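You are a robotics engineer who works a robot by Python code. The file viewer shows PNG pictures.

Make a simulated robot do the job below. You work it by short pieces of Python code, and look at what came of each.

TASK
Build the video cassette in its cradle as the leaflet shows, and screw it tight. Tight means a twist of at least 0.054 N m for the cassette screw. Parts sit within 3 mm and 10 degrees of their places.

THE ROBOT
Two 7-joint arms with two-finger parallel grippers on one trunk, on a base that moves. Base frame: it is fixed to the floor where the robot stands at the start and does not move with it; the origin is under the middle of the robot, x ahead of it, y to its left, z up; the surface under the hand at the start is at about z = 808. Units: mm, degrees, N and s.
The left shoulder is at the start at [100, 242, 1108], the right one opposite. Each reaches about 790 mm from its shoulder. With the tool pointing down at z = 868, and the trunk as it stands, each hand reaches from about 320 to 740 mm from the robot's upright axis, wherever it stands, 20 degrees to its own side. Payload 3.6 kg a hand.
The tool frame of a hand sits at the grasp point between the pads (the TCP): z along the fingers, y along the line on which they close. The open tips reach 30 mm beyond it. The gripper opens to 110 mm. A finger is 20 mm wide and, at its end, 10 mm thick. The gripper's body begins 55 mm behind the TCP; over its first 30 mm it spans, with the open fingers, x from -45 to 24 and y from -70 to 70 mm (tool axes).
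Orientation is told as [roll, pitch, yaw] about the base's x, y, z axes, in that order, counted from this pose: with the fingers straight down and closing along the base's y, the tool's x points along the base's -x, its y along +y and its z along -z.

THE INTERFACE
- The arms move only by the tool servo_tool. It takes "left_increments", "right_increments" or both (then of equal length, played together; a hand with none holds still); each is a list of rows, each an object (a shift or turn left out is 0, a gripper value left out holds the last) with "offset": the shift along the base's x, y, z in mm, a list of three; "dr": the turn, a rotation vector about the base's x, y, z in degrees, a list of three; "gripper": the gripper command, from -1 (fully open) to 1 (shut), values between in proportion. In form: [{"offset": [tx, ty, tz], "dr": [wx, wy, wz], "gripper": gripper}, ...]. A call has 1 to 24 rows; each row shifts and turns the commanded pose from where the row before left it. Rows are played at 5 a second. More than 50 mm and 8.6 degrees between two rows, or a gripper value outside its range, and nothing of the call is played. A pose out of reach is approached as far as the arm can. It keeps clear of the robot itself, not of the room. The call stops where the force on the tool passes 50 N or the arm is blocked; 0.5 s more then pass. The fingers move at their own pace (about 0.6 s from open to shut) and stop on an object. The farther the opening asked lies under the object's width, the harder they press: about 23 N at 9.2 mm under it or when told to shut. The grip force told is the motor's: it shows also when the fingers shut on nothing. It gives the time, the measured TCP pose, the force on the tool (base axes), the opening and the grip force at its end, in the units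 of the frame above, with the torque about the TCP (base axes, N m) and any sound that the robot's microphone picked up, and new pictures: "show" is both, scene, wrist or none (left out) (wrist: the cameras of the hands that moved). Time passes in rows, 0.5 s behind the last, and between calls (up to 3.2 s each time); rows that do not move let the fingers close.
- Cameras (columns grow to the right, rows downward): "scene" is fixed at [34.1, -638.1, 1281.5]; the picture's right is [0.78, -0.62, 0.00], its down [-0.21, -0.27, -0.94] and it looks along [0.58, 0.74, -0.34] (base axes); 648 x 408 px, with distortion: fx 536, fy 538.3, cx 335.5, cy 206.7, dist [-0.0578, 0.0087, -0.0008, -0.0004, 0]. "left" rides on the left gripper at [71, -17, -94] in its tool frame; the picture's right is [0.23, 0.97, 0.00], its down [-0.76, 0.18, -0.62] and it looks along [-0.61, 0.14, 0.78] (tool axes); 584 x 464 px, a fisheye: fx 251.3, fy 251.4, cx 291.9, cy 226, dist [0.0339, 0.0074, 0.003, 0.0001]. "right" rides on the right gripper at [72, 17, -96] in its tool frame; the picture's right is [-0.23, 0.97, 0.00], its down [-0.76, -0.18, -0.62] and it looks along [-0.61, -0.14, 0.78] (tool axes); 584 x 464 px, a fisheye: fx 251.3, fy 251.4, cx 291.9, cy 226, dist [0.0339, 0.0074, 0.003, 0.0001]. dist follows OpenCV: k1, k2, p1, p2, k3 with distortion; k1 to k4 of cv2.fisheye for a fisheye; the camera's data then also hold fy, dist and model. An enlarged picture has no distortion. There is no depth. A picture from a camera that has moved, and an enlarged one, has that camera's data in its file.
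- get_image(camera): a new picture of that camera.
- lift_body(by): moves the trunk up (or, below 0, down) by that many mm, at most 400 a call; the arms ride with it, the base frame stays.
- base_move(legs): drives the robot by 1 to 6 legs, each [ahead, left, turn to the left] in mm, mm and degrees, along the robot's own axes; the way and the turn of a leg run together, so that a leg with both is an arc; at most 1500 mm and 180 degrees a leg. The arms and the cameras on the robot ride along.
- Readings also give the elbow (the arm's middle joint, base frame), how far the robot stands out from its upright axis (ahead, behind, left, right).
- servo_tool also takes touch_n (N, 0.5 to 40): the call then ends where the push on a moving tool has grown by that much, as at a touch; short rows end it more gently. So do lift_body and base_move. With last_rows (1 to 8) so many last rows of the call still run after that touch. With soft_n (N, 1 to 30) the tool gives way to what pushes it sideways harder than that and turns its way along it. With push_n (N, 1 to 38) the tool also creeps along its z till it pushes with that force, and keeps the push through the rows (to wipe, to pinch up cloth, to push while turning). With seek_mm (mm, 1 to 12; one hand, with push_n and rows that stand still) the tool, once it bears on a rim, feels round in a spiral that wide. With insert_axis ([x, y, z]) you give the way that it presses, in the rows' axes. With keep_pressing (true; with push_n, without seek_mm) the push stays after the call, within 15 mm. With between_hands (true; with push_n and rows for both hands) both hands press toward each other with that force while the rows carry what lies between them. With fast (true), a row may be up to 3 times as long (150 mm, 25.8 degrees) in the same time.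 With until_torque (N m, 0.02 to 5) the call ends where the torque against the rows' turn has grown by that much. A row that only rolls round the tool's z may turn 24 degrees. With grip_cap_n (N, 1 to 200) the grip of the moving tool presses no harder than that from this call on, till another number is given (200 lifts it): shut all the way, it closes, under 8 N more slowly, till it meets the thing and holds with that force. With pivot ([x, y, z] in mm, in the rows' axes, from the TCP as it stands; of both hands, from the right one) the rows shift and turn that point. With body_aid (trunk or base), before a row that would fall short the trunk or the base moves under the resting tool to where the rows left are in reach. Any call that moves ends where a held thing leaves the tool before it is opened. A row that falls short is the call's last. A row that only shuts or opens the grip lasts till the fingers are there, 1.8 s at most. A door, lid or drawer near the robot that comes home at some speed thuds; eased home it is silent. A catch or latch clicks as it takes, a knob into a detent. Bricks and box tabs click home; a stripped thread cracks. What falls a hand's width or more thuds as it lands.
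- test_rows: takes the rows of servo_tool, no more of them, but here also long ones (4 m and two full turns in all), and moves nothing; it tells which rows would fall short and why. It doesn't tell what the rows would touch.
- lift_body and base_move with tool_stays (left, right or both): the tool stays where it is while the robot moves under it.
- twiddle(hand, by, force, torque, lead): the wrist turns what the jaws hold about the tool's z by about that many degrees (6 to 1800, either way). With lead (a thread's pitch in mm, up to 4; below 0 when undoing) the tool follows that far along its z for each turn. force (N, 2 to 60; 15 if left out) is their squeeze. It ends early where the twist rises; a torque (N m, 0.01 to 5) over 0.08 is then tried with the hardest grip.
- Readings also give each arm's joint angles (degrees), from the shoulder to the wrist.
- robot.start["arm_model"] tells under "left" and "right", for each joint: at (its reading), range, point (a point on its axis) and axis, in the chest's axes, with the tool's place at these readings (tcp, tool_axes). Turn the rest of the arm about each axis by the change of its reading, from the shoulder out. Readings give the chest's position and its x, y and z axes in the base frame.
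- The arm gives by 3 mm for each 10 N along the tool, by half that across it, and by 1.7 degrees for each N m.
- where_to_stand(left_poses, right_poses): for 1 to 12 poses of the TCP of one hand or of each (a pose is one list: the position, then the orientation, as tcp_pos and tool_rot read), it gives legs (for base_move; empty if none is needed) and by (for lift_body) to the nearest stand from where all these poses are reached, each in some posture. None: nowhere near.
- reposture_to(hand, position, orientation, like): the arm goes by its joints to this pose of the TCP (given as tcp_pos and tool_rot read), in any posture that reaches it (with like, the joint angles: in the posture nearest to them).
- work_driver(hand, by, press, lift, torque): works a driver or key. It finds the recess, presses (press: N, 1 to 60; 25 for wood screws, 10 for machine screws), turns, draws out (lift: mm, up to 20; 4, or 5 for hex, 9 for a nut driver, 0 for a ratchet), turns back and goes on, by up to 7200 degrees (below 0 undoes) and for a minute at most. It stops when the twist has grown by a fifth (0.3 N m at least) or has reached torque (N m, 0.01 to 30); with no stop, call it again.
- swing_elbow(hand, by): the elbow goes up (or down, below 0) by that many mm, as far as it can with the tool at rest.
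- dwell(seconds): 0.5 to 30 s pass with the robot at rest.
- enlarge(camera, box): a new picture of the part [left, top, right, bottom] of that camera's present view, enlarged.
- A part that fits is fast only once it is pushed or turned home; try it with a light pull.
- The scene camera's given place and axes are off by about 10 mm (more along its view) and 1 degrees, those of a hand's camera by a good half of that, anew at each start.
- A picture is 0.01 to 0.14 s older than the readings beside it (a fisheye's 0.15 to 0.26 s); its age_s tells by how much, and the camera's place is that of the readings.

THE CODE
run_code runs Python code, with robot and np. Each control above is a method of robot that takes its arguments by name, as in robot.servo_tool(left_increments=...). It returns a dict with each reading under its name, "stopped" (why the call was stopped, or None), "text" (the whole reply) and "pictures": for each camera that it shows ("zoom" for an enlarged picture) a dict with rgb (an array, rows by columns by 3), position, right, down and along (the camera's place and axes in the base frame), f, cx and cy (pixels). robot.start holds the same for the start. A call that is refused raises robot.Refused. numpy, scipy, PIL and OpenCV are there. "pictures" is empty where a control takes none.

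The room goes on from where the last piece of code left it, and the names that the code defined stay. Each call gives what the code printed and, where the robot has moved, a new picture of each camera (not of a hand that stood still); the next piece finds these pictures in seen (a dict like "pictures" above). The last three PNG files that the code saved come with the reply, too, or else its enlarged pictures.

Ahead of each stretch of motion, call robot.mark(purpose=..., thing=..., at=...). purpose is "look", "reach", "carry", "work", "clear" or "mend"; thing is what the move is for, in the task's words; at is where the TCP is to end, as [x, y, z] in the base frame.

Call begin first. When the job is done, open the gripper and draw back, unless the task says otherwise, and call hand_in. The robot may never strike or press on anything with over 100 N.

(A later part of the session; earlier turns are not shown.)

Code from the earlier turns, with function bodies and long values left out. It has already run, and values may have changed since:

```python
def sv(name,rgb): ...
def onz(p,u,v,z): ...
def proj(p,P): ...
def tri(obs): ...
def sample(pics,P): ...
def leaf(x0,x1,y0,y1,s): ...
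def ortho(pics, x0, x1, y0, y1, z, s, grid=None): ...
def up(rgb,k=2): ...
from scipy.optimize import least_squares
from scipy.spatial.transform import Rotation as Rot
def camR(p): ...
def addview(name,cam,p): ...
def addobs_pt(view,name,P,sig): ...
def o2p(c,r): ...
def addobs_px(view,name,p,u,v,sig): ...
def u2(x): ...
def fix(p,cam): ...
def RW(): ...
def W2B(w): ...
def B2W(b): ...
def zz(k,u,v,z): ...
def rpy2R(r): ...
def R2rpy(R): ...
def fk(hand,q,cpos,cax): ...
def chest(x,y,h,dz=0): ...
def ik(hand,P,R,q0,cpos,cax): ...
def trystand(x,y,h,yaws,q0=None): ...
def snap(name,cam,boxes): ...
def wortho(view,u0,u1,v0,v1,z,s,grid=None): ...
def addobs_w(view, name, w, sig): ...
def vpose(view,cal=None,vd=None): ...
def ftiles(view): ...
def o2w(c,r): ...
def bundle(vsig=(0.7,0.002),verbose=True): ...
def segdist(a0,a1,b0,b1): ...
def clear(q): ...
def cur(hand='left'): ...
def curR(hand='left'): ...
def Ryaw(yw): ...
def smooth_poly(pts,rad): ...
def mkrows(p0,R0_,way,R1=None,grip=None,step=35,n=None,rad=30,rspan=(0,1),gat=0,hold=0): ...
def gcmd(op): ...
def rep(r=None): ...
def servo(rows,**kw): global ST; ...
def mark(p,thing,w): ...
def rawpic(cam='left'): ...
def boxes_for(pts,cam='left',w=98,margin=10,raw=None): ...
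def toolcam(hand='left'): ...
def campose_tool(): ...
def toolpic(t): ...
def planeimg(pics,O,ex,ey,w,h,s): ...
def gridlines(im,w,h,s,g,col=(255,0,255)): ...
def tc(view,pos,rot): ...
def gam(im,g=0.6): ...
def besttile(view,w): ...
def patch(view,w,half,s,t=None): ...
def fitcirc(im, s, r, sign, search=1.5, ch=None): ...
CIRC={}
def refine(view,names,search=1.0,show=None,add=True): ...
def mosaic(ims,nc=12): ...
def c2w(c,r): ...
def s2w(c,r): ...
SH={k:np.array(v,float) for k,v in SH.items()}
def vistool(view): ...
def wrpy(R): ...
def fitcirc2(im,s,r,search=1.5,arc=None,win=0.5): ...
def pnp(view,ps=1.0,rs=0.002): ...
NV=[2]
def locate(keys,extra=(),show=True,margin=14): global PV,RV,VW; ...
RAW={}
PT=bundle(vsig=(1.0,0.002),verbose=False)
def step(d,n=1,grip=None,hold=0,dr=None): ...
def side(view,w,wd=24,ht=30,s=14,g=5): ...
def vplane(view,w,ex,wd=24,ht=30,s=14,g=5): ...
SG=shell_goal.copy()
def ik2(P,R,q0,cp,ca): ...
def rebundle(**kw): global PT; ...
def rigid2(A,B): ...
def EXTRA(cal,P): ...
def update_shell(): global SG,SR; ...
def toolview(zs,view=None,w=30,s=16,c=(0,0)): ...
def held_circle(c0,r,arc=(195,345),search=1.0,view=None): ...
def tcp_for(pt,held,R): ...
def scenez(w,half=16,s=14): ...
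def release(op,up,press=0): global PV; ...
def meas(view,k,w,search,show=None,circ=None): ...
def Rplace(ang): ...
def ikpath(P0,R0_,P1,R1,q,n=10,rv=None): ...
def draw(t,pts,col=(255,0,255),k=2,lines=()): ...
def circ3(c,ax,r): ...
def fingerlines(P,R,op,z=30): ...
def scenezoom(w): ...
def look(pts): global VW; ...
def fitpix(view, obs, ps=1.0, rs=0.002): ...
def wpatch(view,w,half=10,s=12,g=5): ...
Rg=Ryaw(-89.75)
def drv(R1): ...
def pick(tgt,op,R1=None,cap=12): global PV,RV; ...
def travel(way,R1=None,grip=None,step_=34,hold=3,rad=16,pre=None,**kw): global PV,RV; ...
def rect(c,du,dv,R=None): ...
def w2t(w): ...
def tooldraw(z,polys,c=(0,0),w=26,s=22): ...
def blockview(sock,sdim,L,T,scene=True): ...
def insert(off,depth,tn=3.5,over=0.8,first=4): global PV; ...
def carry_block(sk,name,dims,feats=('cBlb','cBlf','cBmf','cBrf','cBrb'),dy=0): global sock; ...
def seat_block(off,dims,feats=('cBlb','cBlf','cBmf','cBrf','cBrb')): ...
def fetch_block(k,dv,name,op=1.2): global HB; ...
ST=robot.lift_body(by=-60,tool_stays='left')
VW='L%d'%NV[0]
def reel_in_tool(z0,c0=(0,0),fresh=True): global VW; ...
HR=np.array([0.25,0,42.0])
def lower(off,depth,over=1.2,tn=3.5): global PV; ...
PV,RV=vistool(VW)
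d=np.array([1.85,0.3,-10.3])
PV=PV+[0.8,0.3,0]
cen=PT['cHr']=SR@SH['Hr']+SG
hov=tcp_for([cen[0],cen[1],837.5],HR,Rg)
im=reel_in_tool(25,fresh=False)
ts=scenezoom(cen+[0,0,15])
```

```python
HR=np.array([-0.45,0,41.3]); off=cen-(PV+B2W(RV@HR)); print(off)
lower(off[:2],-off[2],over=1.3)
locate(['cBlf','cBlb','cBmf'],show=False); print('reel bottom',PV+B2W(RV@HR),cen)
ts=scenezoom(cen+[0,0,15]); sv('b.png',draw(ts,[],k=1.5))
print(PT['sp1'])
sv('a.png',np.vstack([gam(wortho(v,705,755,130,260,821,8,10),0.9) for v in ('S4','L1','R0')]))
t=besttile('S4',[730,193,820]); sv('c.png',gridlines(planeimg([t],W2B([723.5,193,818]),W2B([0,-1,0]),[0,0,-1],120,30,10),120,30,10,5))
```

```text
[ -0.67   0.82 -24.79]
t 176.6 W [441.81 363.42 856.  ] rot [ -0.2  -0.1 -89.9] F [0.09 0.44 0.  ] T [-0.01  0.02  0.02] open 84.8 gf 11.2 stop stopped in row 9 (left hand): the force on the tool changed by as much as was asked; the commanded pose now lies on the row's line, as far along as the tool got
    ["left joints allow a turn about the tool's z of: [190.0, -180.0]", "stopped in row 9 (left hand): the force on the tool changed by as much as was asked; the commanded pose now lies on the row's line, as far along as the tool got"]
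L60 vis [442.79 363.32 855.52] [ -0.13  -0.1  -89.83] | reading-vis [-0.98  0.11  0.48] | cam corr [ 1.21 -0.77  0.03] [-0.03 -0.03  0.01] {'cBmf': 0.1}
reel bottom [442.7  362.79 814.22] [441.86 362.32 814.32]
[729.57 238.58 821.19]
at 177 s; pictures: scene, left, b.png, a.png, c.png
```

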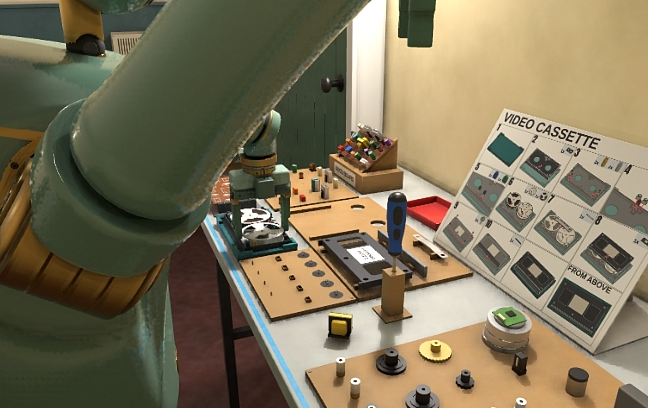

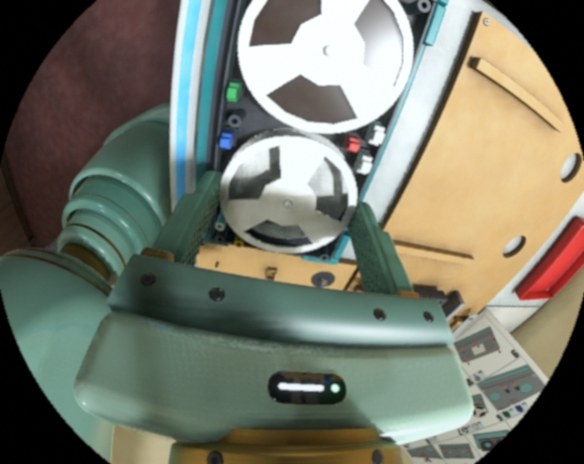

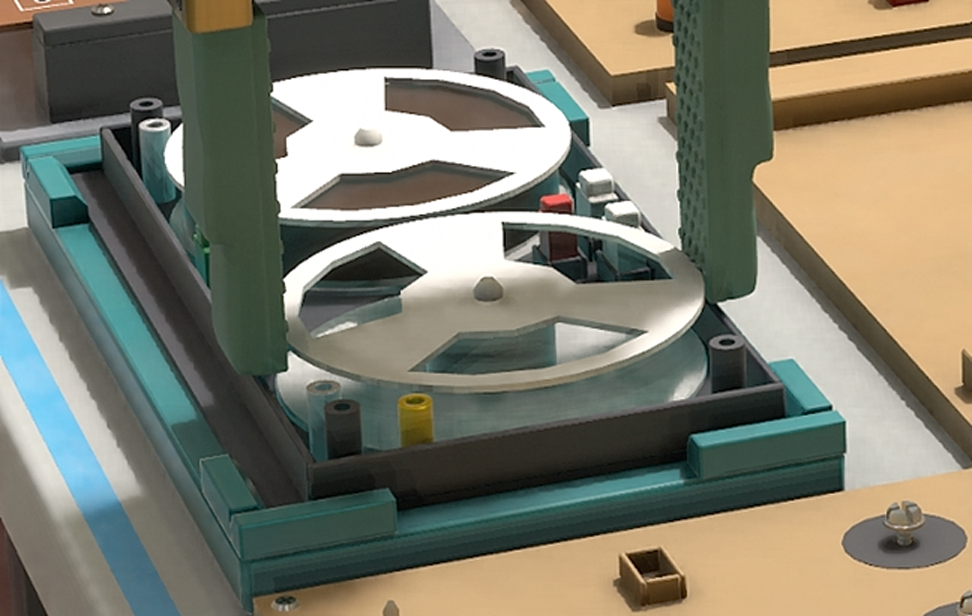

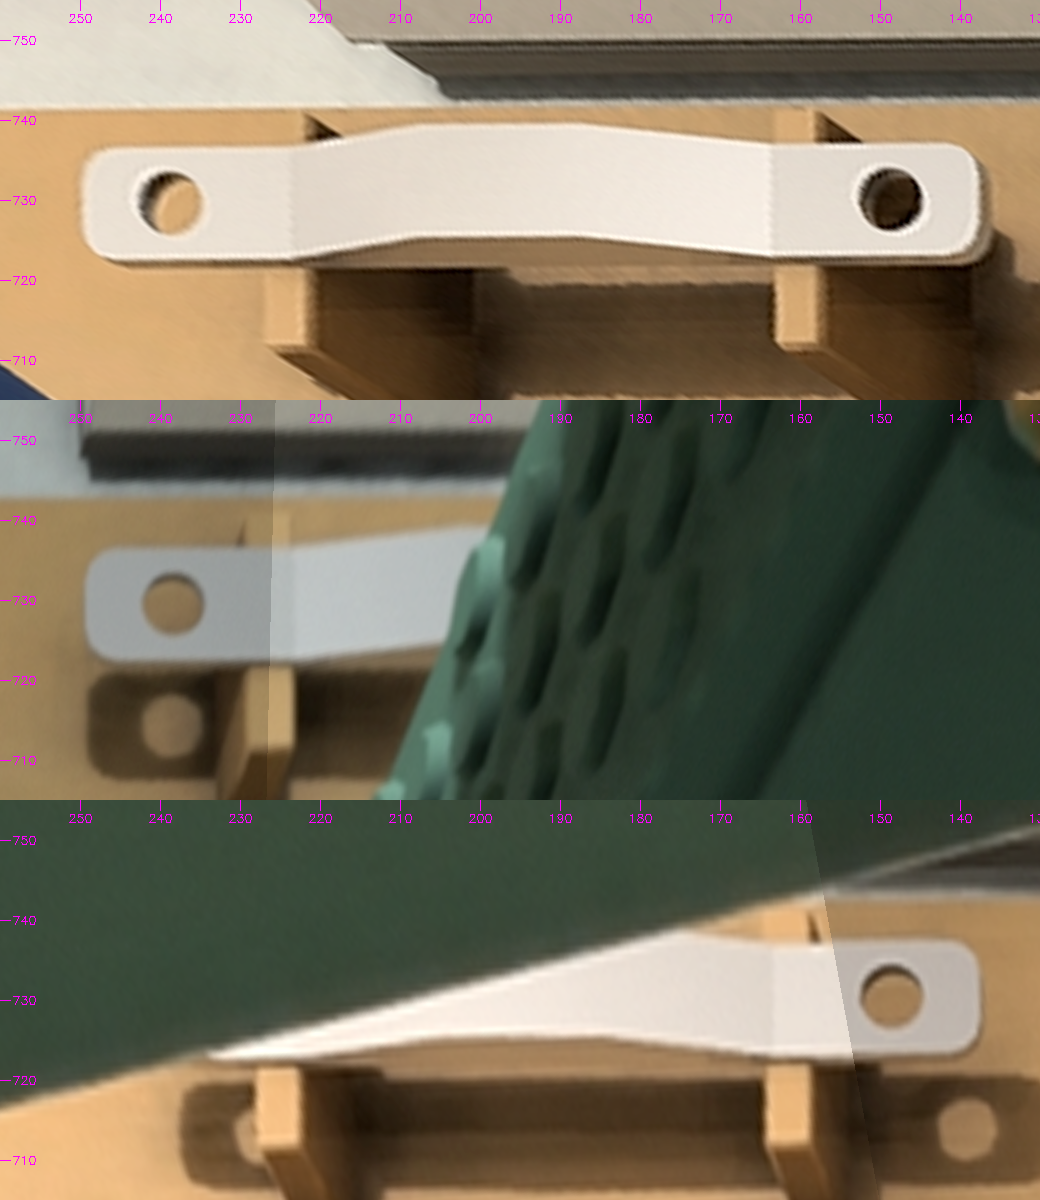

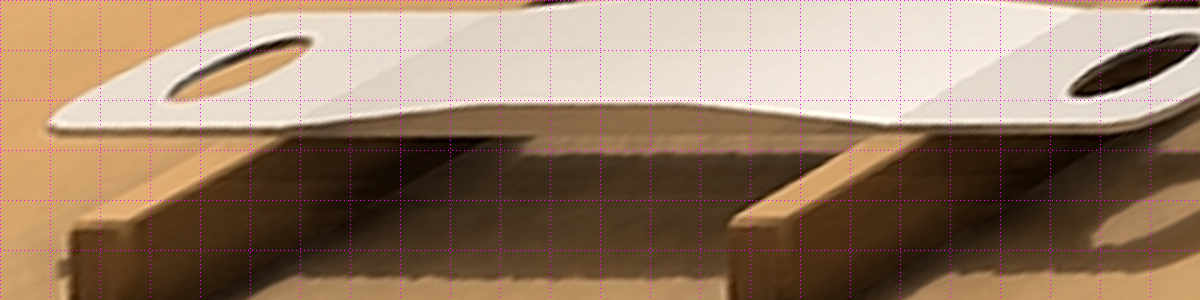

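```python
mark('clear','empty reel',PV+[0,0,18])
servo(step([-0.5,-0.3,0],1)+[{'gripper':gcmd(96)}]+step([0,0,5],1)+step([0,0,13],1)); PV=PV+[-0.5,-0.3,18]
ts=scenezoom(SG+[0,0,15]); sv('b.png',draw(ts,[],k=1.5))
SPC=np.array([729.8,193.6,821.0]); PT['sp1']=SPC+[-0.2,45,0]; PT['sp2']=SPC+[0.2,-45,0]; CIRC['sp1']=CIRC['sp2']=(3.85,0)
hov=np.array([SPC[0]+0.5,SPC[1],860.0])
mark('reach','leaf spring',hov-[0,0,11])
travel([PV+[10,-6,10],hov+[-18,10,24],hov],Rg,grip=gcmd(24),gat=1,rad=22); print(ST['left_joint angles'])
locate(['sp1','sp2','Llb','Llf'],extra=[SPC,SPC+[0,20,0],[662,270,833]])
sv('a.png',gam(wortho(VW,700,760,125,265,821,8,10),0.9))
```

```text
t 177.9 W [440.41 362.84 873.6 ] rot [ -0.2  -0.1 -89.9] F [-0.31 -0.39  0.7 ] T [-0.    0.01  0.  ] open 96.0 gf 0.0 stop None
    ["left joints allow a turn about the tool's z of: [190.0, -170.0]"]
t 181.8 W [727.87 192.53 859.4 ] rot [ -0.3   0.  -89.8] F [-0.68 -0.18 -1.  ] T [ 0.    0.   -0.01] open 23.6 gf 0.0 stop None
    ["left joints allow a turn about the tool's z of: [150.0, -190.0]"]
   aim [730.3 193.6 860. ]
[80.1, 9.0, -45.4, 46.2, 89.6, -125.5, -21.9]
L61 vis [729.21 193.53 860.16] [ -0.29   0.17 -89.68] | reading-vis [-1.34 -1.   -0.76] | cam corr [0.17 0.39 0.24] [-0.    0.02  0.01] {'sp1': 2.0, 'sp2': 1.4, 'Llb': 1.6, 'Llf': 0.5}
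at 182 s; pictures: scene, left, b.png, m.png, a.png
```

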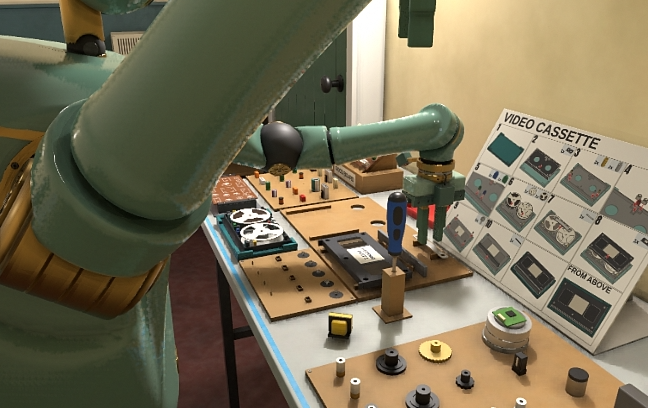

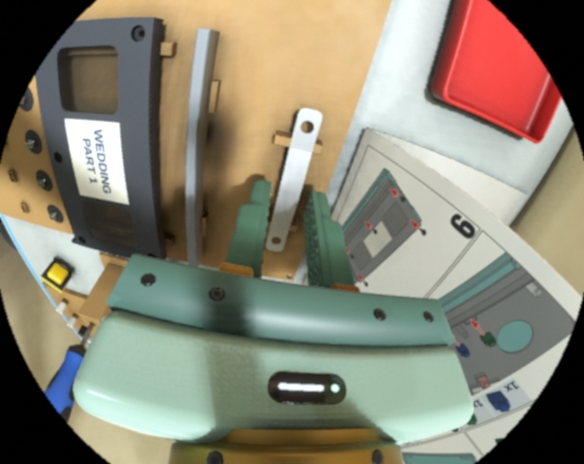

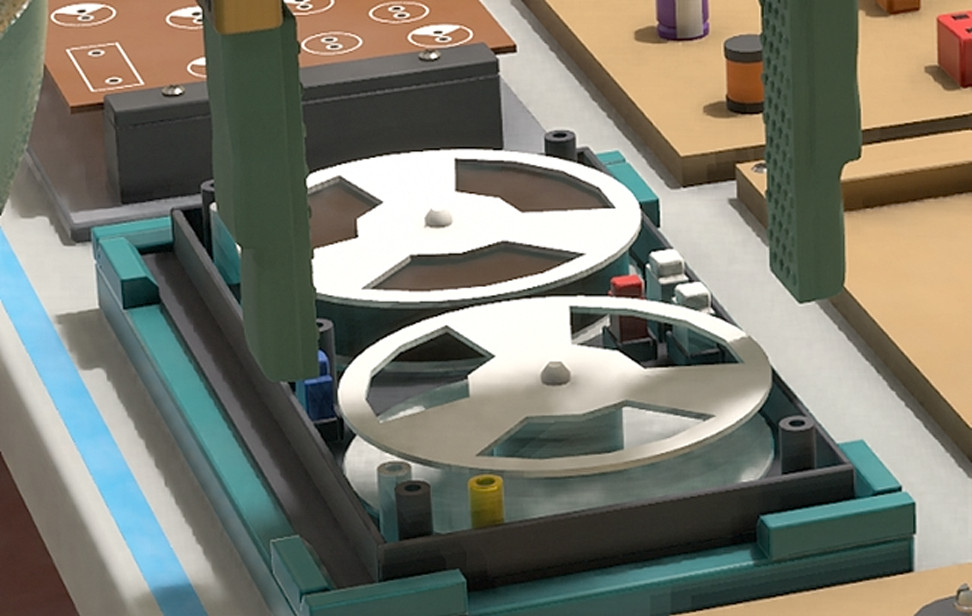

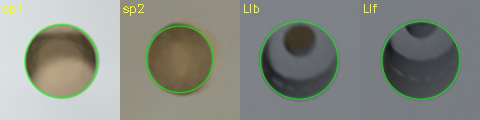

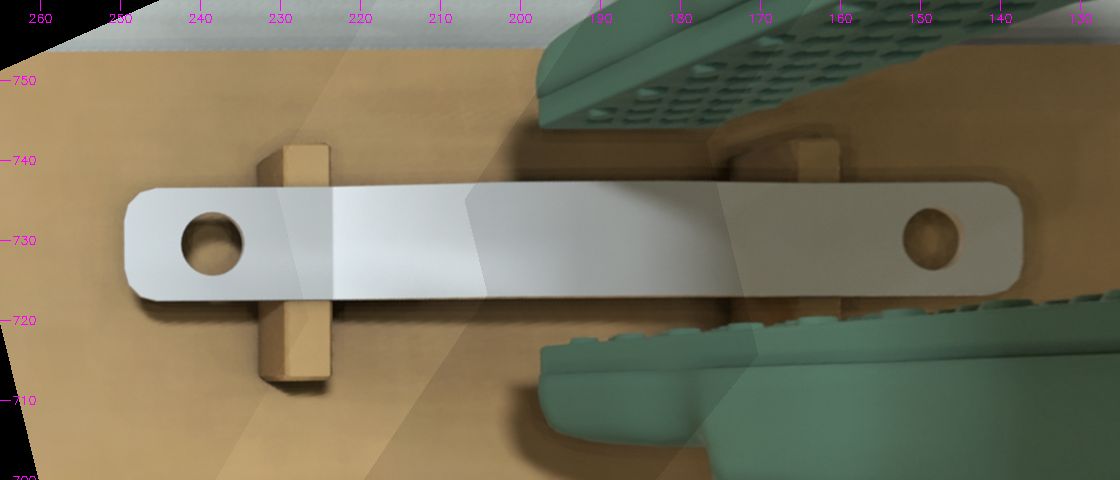

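```python
d=np.array([729.85,193.5,848.8])-PV; print(d)
servo(step([d[0],d[1],d[2]*0.35],1)+step([0,0,d[2]*0.45],1)+step([0,0,d[2]*0.2],1,hold=1)+[{'gripper':1.0}]+step([0,0,0],2),grip_cap_n=9)
locate(['sp1','sp2','Llb','Llf'],extra=[SPC])
for k in ('sp1','sp2'): print(k,w2t(PT[k]))
ts=scenezoom(SPC); sv('b.png',draw(ts,[],k=1.5))
sv('a.png',gam(wortho(VW,710,750,125,265,821,8,10),0.9))
```

```text
[  0.64  -0.03 -11.36]
t 183.9 W [727.72 194.25 849.1 ] rot [ -0.1   0.  -89.8] F [0.01 0.73 1.9 ] T [-0.    0.01  0.  ] open 13.7 gf 9.4 stop None
    ["left joints allow a turn about the tool's z of: [140.0, -200.0]"]
L62 vis [730.15 194.49 848.67] [ -0.17   0.18 -89.41] | reading-vis [-2.43 -0.23  0.43] | cam corr [-0.02  0.95 -0.43] [0.14 0.08 0.35] {'sp1': 1.6, 'Llb': 4.6, 'Llf': 2.0}
sp1 [44.03 -0.02 27.81]
sp2 [-45.97  -0.54  27.52]
at 184 s; pictures: scene, left, m.png, b.png, a.png
```

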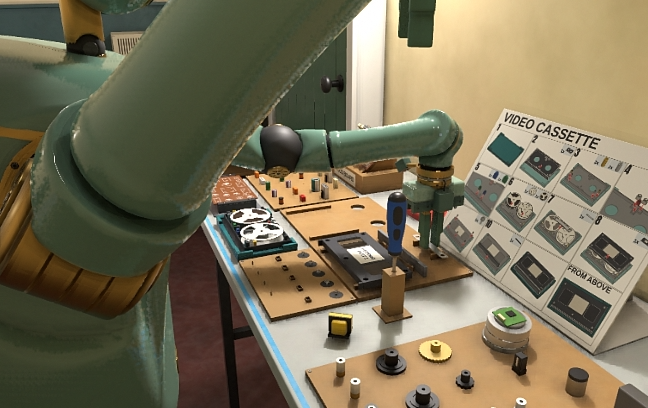

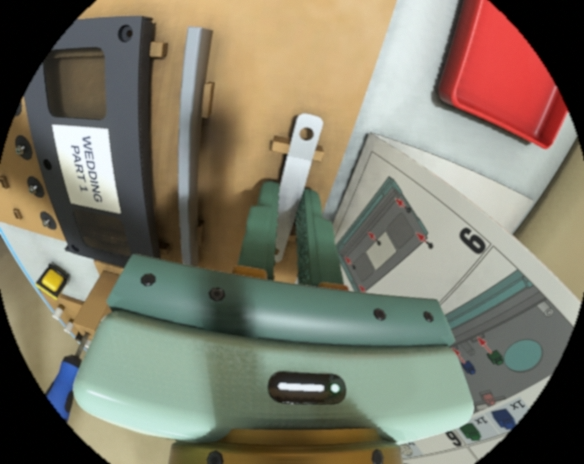

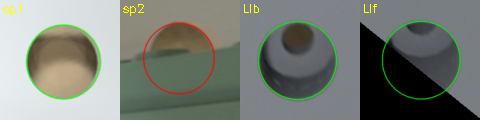

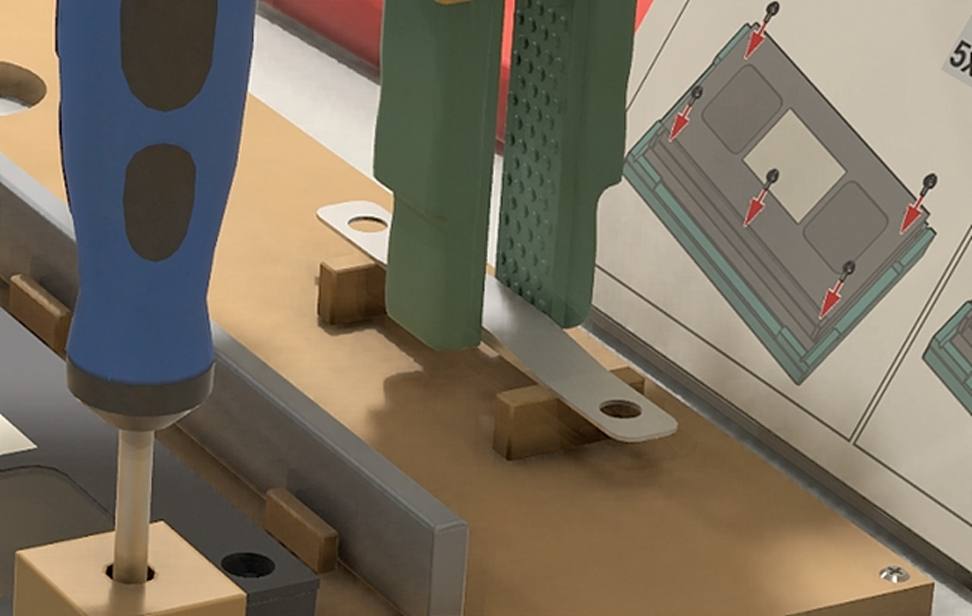

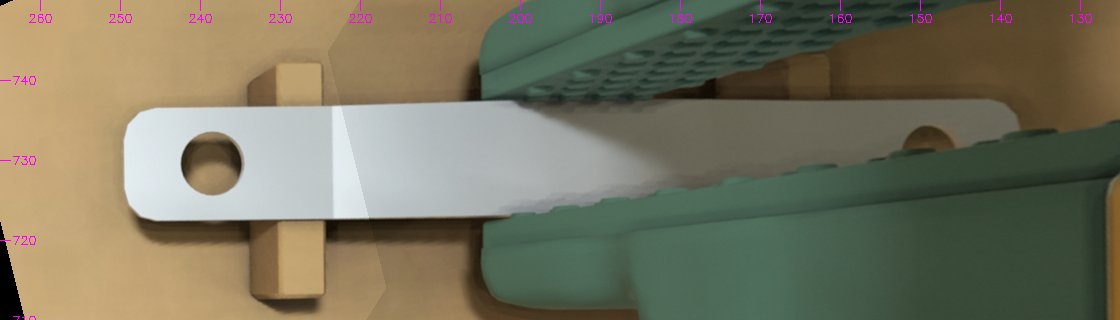

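```python
HS=np.array([-1.0,0,28.5]); mid=SR@np.array([1,0,19.0])+SG
hov=tcp_for(mid+[0,0,6.5],HS,Rg)
mark('carry','leaf spring',hov-[0,0,5])
travel([PV+[0,0,36],hov+[0,0,18],hov],Rg,rad=14,pre=[[0,0,2],[0,0,5]],step_=30)
locate(['cBlf','cBlb','cBmf'],extra=[mid+[0,45,3],mid+[0,-45,3],mid+[43,45,0],mid+[-43,45,0],mid+[0,88,0],mid,mid+[40,-45,0],mid+[-40,-45,0],mid+[30,-20,0],mid+[-30,-20,0]],show=False)
for x in (45,-45): print('hole',PV+B2W(RV@(HS+[x,0,-0.8])),'nominal pip',SR@np.array([1,x,19.0])+SG)
sv('a.png',gam(wortho(VW,392,492,310,505,mid[2],6,10),0.9))
sv('b.png',np.hstack([tooldraw(27.7,[],c=(44,0),w=26,s=22),scenez(mid+[0,45,4],half=13,s=22),scenez(mid+[0,-45,4],half=13,s=22)]))
```

```text
t 188.8 W [440.36 407.74 867.8 ] rot [  0.1   0.  -90.3] F [ 0.05  0.22 -0.2 ] T [-0.02 -0.04  0.01] open 13.7 gf 9.9 stop None
    ["left joints allow a turn about the tool's z of: [160.0, -190.0]"]
   aim [441.65 408.32 866.32]
L63 vis [441.89 407.41 867.47] [  0.07   0.12 -90.32] | reading-vis [-1.52  0.34  0.33] | cam corr [-0.12 -0.02  0.78] [-0.04  0.03 -0.06] {'cBlf': 0.4, 'cBlb': 0.2, 'cBmf': 0.4}
hole [442.17 451.46 839.85] nominal pip [441.44 452.32 831.32]
hole [441.67 361.46 839.67] nominal pip [441.86 362.32 831.32]
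at 189 s; pictures: scene, left, a.png, b.png
```

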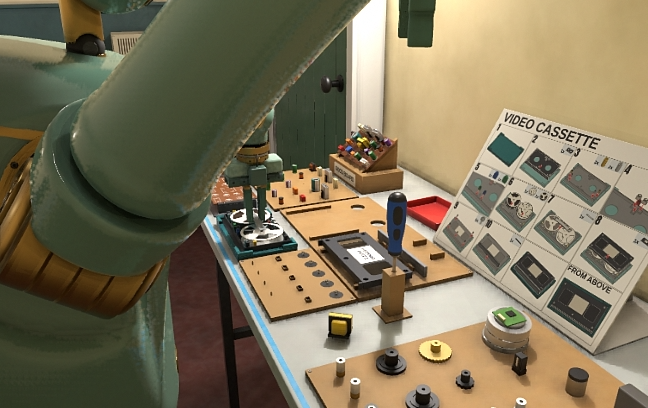

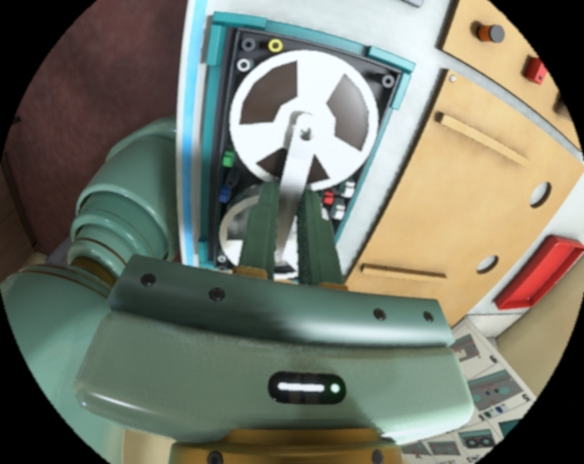

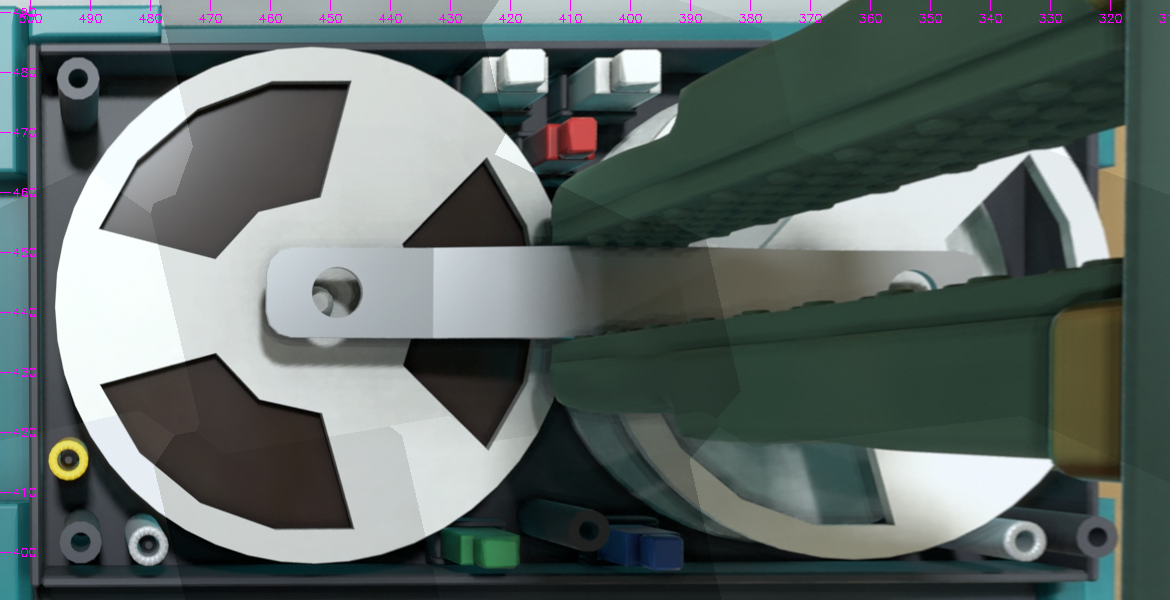

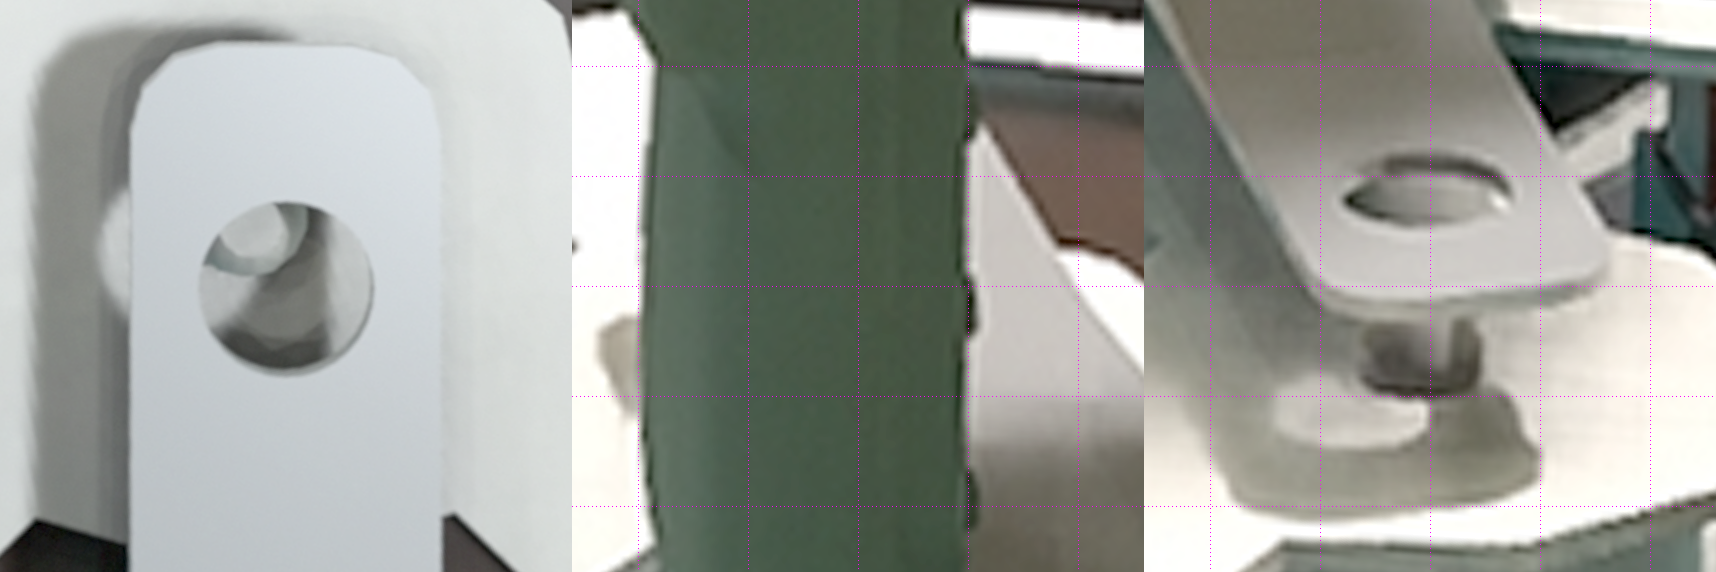

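```python
rows=step([-0.35,1.4,-1],1,dr=[0,0,0.7],hold=1)+step([0,0,-3],2)+step([0,0,-3.0],3,hold=2)
servo(rows,touch_n=2.0)
locate(['cBlf','cBlb','cBmf'],extra=[mid+[0,45,3],mid+[0,-45,3]],show=False)
for x in (45,-45): print('hole',PV+B2W(RV@(HS+[x,0,-0.8])),'nominal pip',SR@np.array([1,x,19.0])+SG)
sv('b.png',np.hstack([tooldraw(27.7,[],c=(44,0),w=26,s=22),scenez(mid+[0,-45,4],half=13,s=22)]))
```

```text
t 190.9 W [440.02 409.41 861.8 ] rot [  0.1   0.2 -89.5] F [-0.42  0.41  2.2 ] T [-0.01 -0.   -0.03] open 13.6 gf 10.0 stop stopped in row 8 (left hand): the force on the tool changed by as much as was asked; the commanded pose now lies on the row's line, as far along as the tool got
    ["left joints allow a turn about the tool's z of: [160.0, -190.0]", "stopped in row 8 (left hand): the force on the tool changed by as much as was asked; the commanded pose now lies on the row's line, as far along as the tool got"]
L64 vis [441.68 408.5  860.72] [ -0.06   0.08 -89.51] | reading-vis [-1.66  0.91  1.08] | cam corr [ 0.54  0.5  -0.46] [-0.01  0.   -0.03] {'cBlf': 0.4, 'cBlb': 0.2, 'cBmf': 0.2}
hole [441.27 452.54 833.08] nominal pip [441.44 452.32 831.32]
hole [442.04 362.54 832.96] nominal pip [441.86 362.32 831.32]
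at 191 s; pictures: scene, left, b.png
```

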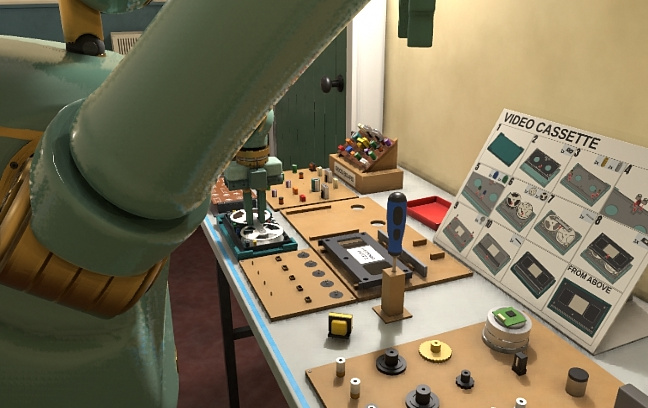

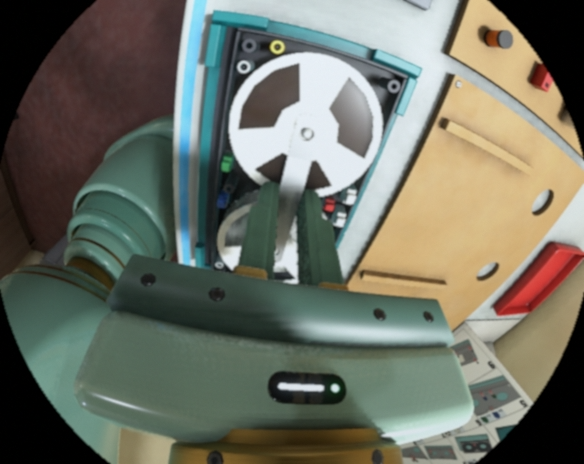

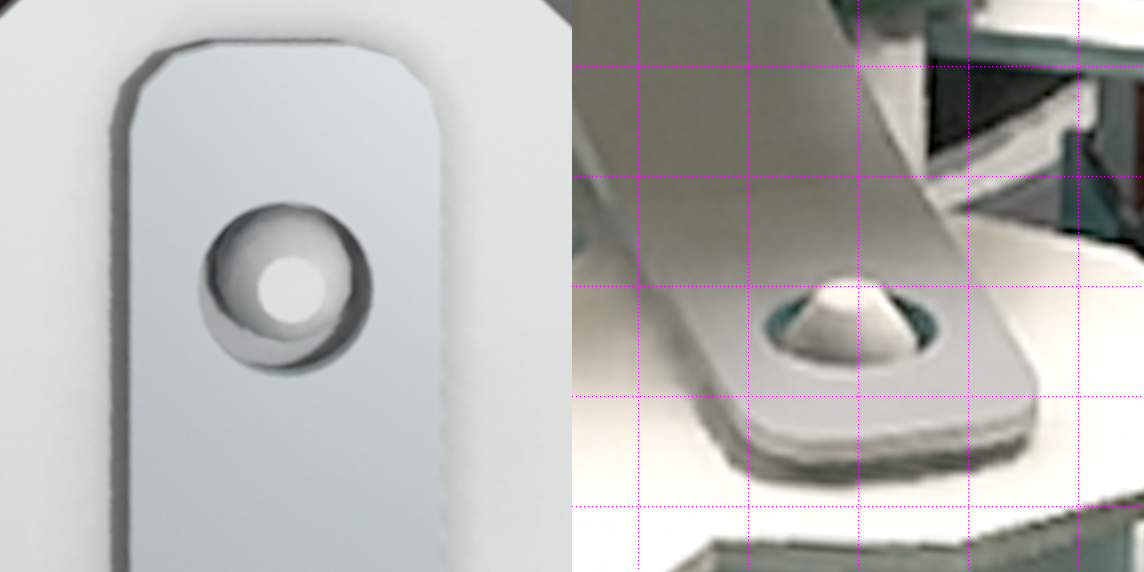

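```python
mark('clear','leaf spring',PV+[0,0,18])
servo(step([0,0,0.7],1)+[{'gripper':gcmd(21)}]+step([0,0,5],1)+step([0,0,12],1)); PV=PV+[0,0,17.7]
LC=np.mean([PT[k] for k in ('Llf','Llb','Lrf','Lrb')],0); print(LC,[PT[k]-LC for k in ('Llf','Llb','Lrf','Lrb','Lmf')])
hov=np.array([LC[0]+0.5,LC[1],866.0])
mark('reach','lid of the cassette',hov-[0,0,15])
travel([PV+[6,-8,8],hov+[-10,14,18],hov],Rg,grip=gcmd(104),gat=1,rad=22)
locate(['Llf','Llb','Lmf','d1','d2'],extra=[[662,280,832],[662,230,832],[537,283,828],[636,230,828],[541,230,828]])
ts=scenezoom(SG+[0,0,15]); sv('b.png',draw(ts,[],k=1.5))
sv('a.png',np.hstack([gam(wortho(v,520,690,190,300,LC[2],5,10),0.8) for v in (VW,'L1')]))
```

```text
t 192.3 W [439.82 408.63 879.  ] rot [  0.1   0.2 -89.5] F [-0.17 -0.15 -0.5 ] T [-0.01 -0.   -0.01] open 21.0 gf 0.1 stop None
    ["left joints allow a turn about the tool's z of: [180.0, -190.0]"]
[588.41 193.15 828.69] [array([-38.92,  84.24,  -0.02]), array([37.99, 84.63, -0.03]), array([-37.97, -84.65,   0.03]), array([ 38.9 , -84.22,   0.02]), array([-36.93,  -0.21,  -0.02])]
t 195.6 W [587.88 192.85 866.5 ] rot [  0.   -0.1 -90. ] F [-0.45 -0.64 -0.3 ] T [ 0.01 -0.02  0.  ] open 103.7 gf 0.1 stop None
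    ["left joints allow a turn about the tool's z of: [200.0, -170.0]"]
   aim [588.91 193.15 866.  ]
L65 vis [588.07 192.76 866.2 ] [ -0.04  -0.04 -89.94] | reading-vis [-0.19  0.09  0.3 ] | cam corr [-0.97  0.97  0.07] [ 0.03  0.08 -0.05] {'Llf': 0.6, 'Llb': 0.6, 'Lmf': 0.3, 'd1': 0.6, 'd2': 0.5}
at 196 s; pictures: scene, left, m.png, b.png, a.png
```

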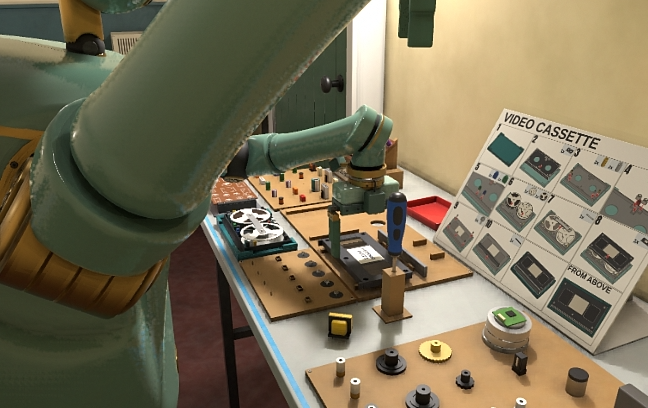

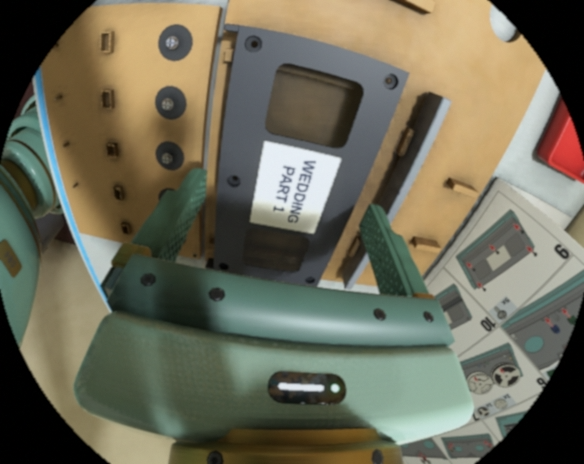

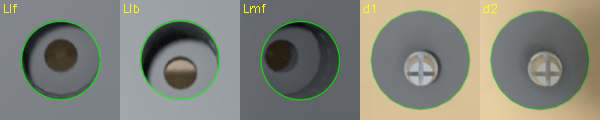

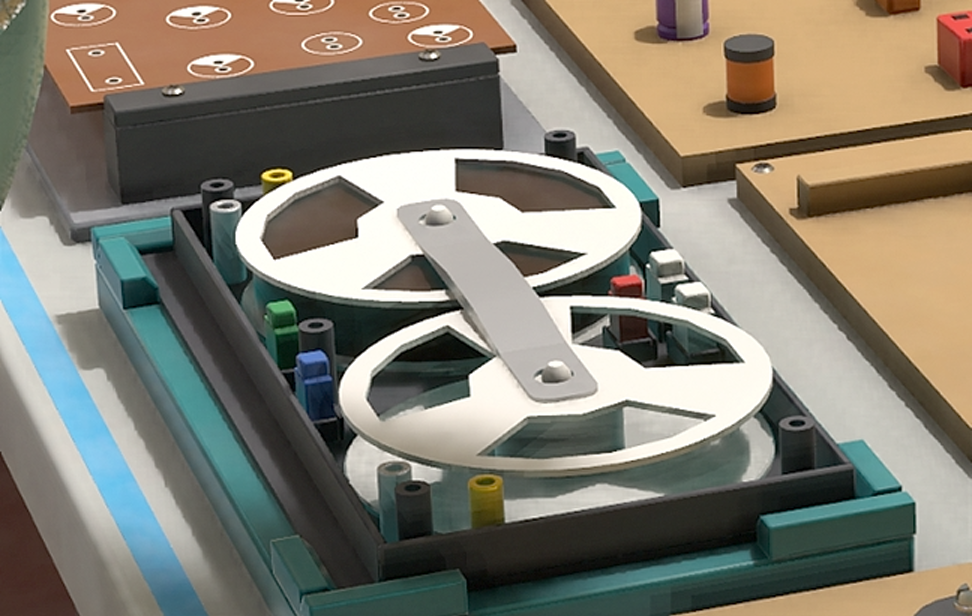

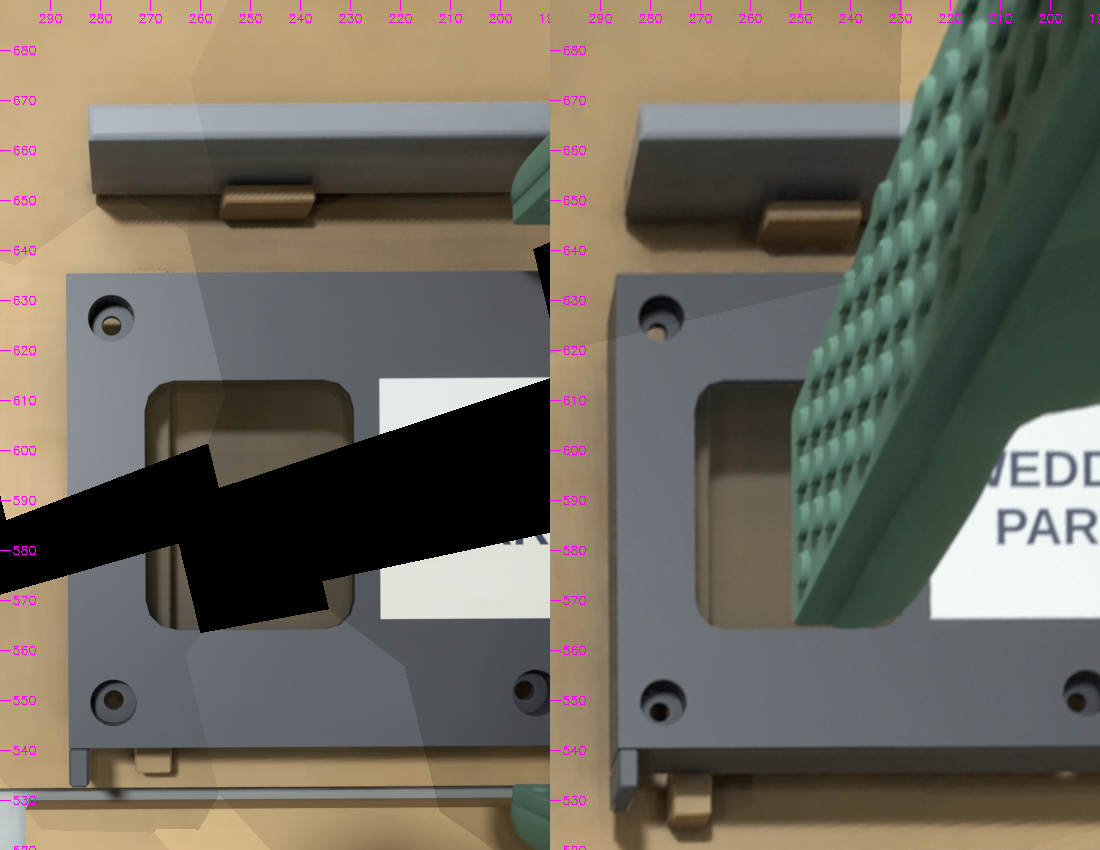

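```python
Rl=Ryaw(-89.68); d=np.array([LC[0],LC[1],850.5])-PV; print(d)
servo(step([d[0],d[1],d[2]*0.35],1,dr=drv(Rl),grip=gcmd(103))+step([0,0,d[2]*0.45],1)+step([0,0,d[2]*0.2],1,hold=1)+[{'gripper':1.0}]+step([0,0,0],2),grip_cap_n=16)
locate(['Llf','Llb','Lmf','d1','d2'],show=False)
for k in ('Llf','Llb','Lmf'): print(k,w2t(PT[k]))
LH={'Llf':[-38.5,84.5,0],'Llb':[38.5,84.5,0],'Lmf':[-37,0,0],'Lrf':[-38.5,-84.5,0],'Lrb':[38.5,-84.5,0]}; LH={k:np.array(v,float) for k,v in LH.items()}
def lid_in_tool(c0):
    # pose of the held lid in the tool frame from its counterbores
    o=campose_tool()[0]; obs=[]
    for k in ('Llf','Llb','Lmf'):
        p=c0+np.array([LH[k][1],LH[k][0],0]); c,rr,e,im=held_circle(p,4.5,arc=None,search=1.5); obs.append((k,(c-o)/np.linalg.norm(c-o),rr,e))
    def f(x):
        R=Rot.from_rotvec(x[3:]).as_matrix(); r=[x[3]/0.004,x[4]/0.004]
        for k,dd,rr,e in obs:
            q=x[:3]+R@np.array([LH[k][1],LH[k][0],0])-o; r+=list((q/np.linalg.norm(q)-dd)/0.0004)
        return r
    s=least_squares(f,np.r_[c0,0,0,0]); print('lid in tool',s.x[:3],np.degrees(s.x[3:]),[(k,round(rr,2),round(e,2)) for k,_,rr,e in obs],np.round(np.abs(s.fun).max(),1)); return s.x[:3],Rot.from_rotvec(s.x[3:]).as_matrix()
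HL,RLt=lid_in_tool(w2t(LC))
```

```text
[  0.34   0.4  -15.7 ]
t 197.6 W [587.74 193.74 849.6 ] rot [  0.    0.1 -89.4] F [ 0.93 -0.37  0.6 ] T [-0.14  0.07  0.04] open 94.8 gf 13.4 stop None
    ["left joints allow a turn about the tool's z of: [200.0, -170.0]"]
L66 vis [588.63 194.24 849.52] [ -0.22   0.12 -89.37] | reading-vis [-0.88 -0.5   0.08] | cam corr [ 0.12  0.11 -0.17] [ 0.03  0.16 -0.06] {'Llf': 1.6, 'Llb': 0.9, 'Lmf': 1.0, 'd1': 0.8, 'd2': 1.1}
Llf [ 83.53 -38.14  21.17]
Llb [83.07 38.77 20.89]
Lmf [ -0.94 -37.08  21.  ]
lid in tool [-1.2  -0.05 20.99] [-0.04 -0.02  0.26] [('Llf', np.float64(4.63), np.float64(0.01)), ('Llb', np.float64(4.63), np.float64(0.01)), ('Lmf', np.float64(4.63), np.float64(0.02))] 0.4
at 198 s; pictures: scene, left, 766_zoom.png, 767_zoom.png, 768_zoom.png
```

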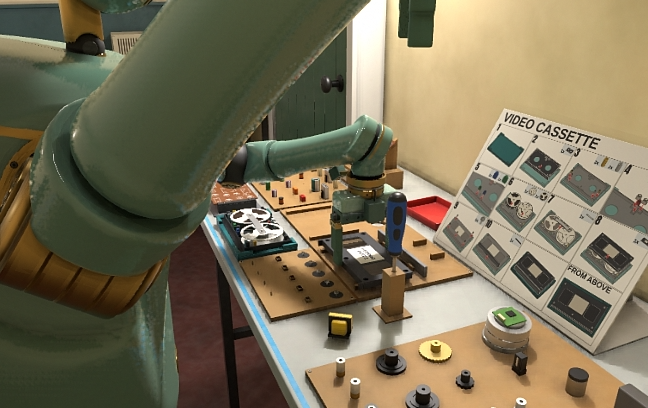

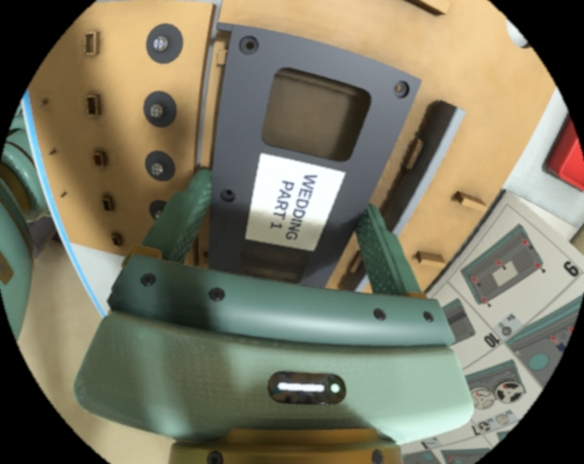

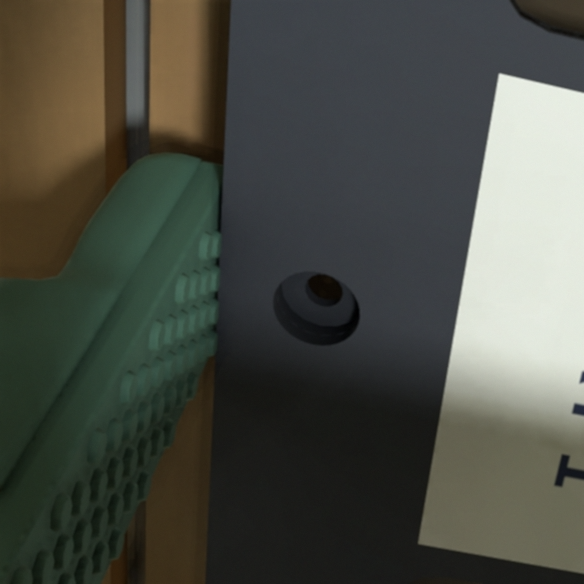

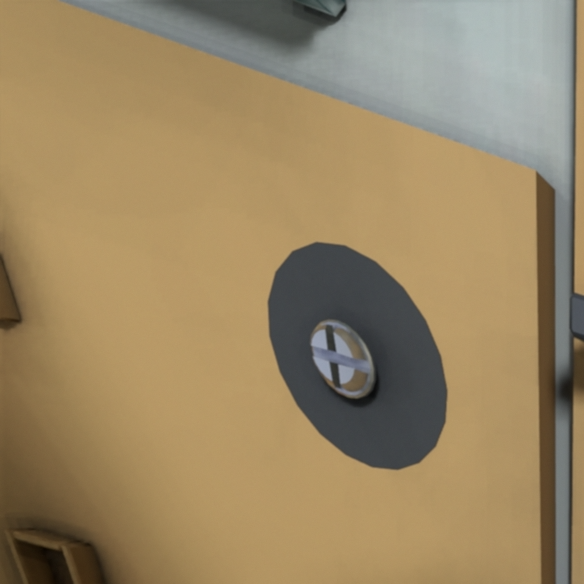

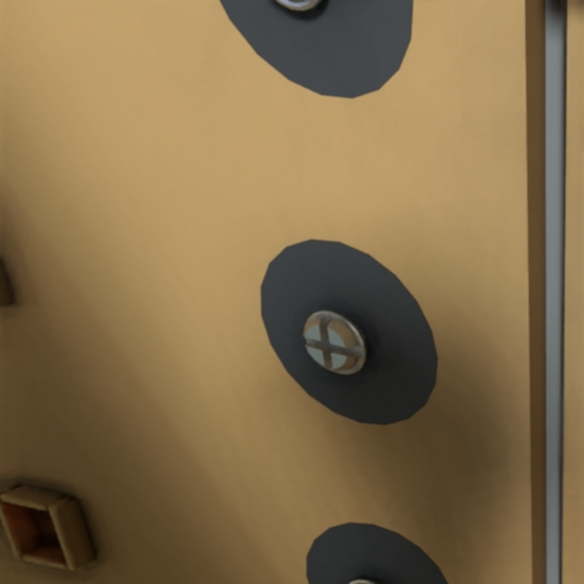

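```python
Rs=Ryaw(-90+0.26)
goal=SG+[0,0,25]; hov=tcp_for(goal+[0,0,10.5],HL,Rs)
mark('carry','lid of the cassette',hov-[0,0,10.5])
travel([PV+[0,0,42],hov+[0,0,22],hov],Rs,rad=16,pre=[[0,0,2],[0,0,5]],step_=28,hold=4)
NV[0]+=1; VW='L%d'%NV[0]; RAW[VW]=rawpic()
snap(VW,'left',boxes_for([PT[k] for k in ('Clb','Clf','Cfl2','bs3')]+[goal+LH[k]+[0,0,10.5] for k in ('Llf','Llb','Lmf')]+[[382,420,815],[382,345,819],[466,506,819],[408,506,819]],raw=RAW[VW],margin=14))
HL,RLt=lid_in_tool(HL); print(vistool(VW)[0])
sv('a.png',np.hstack([gam(wortho(v,370,545,465,525,819.3,6,10),0.8) for v in ('L64','L63',VW)]))
ts=scenezoom(SG+[0,-30,15]); sv('b.png',draw(ts,[],k=2))
```

```text
t 202.3 W [440.88 406.95 870.1 ] rot [  0.1  -0.2 -89.9] F [ 0.37 -0.63 -0.4 ] T [-0.01 -0.02  0.02] open 94.8 gf 13.4 stop None
    ["left joints allow a turn about the tool's z of: [160.0, -190.0]"]
   aim [440.69 408.51 868.81]
lid in tool [-1.21 -0.06 21.  ] [ 0.01 -0.03  0.25] [('Llf', np.float64(4.63), np.float64(0.01)), ('Llb', np.float64(4.62), np.float64(0.01)), ('Lmf', np.float64(4.64), np.float64(0.02))] 0.1
[440.86 407.23 869.2 ]
at 202 s; pictures: scene, left, a.png, b.png
```

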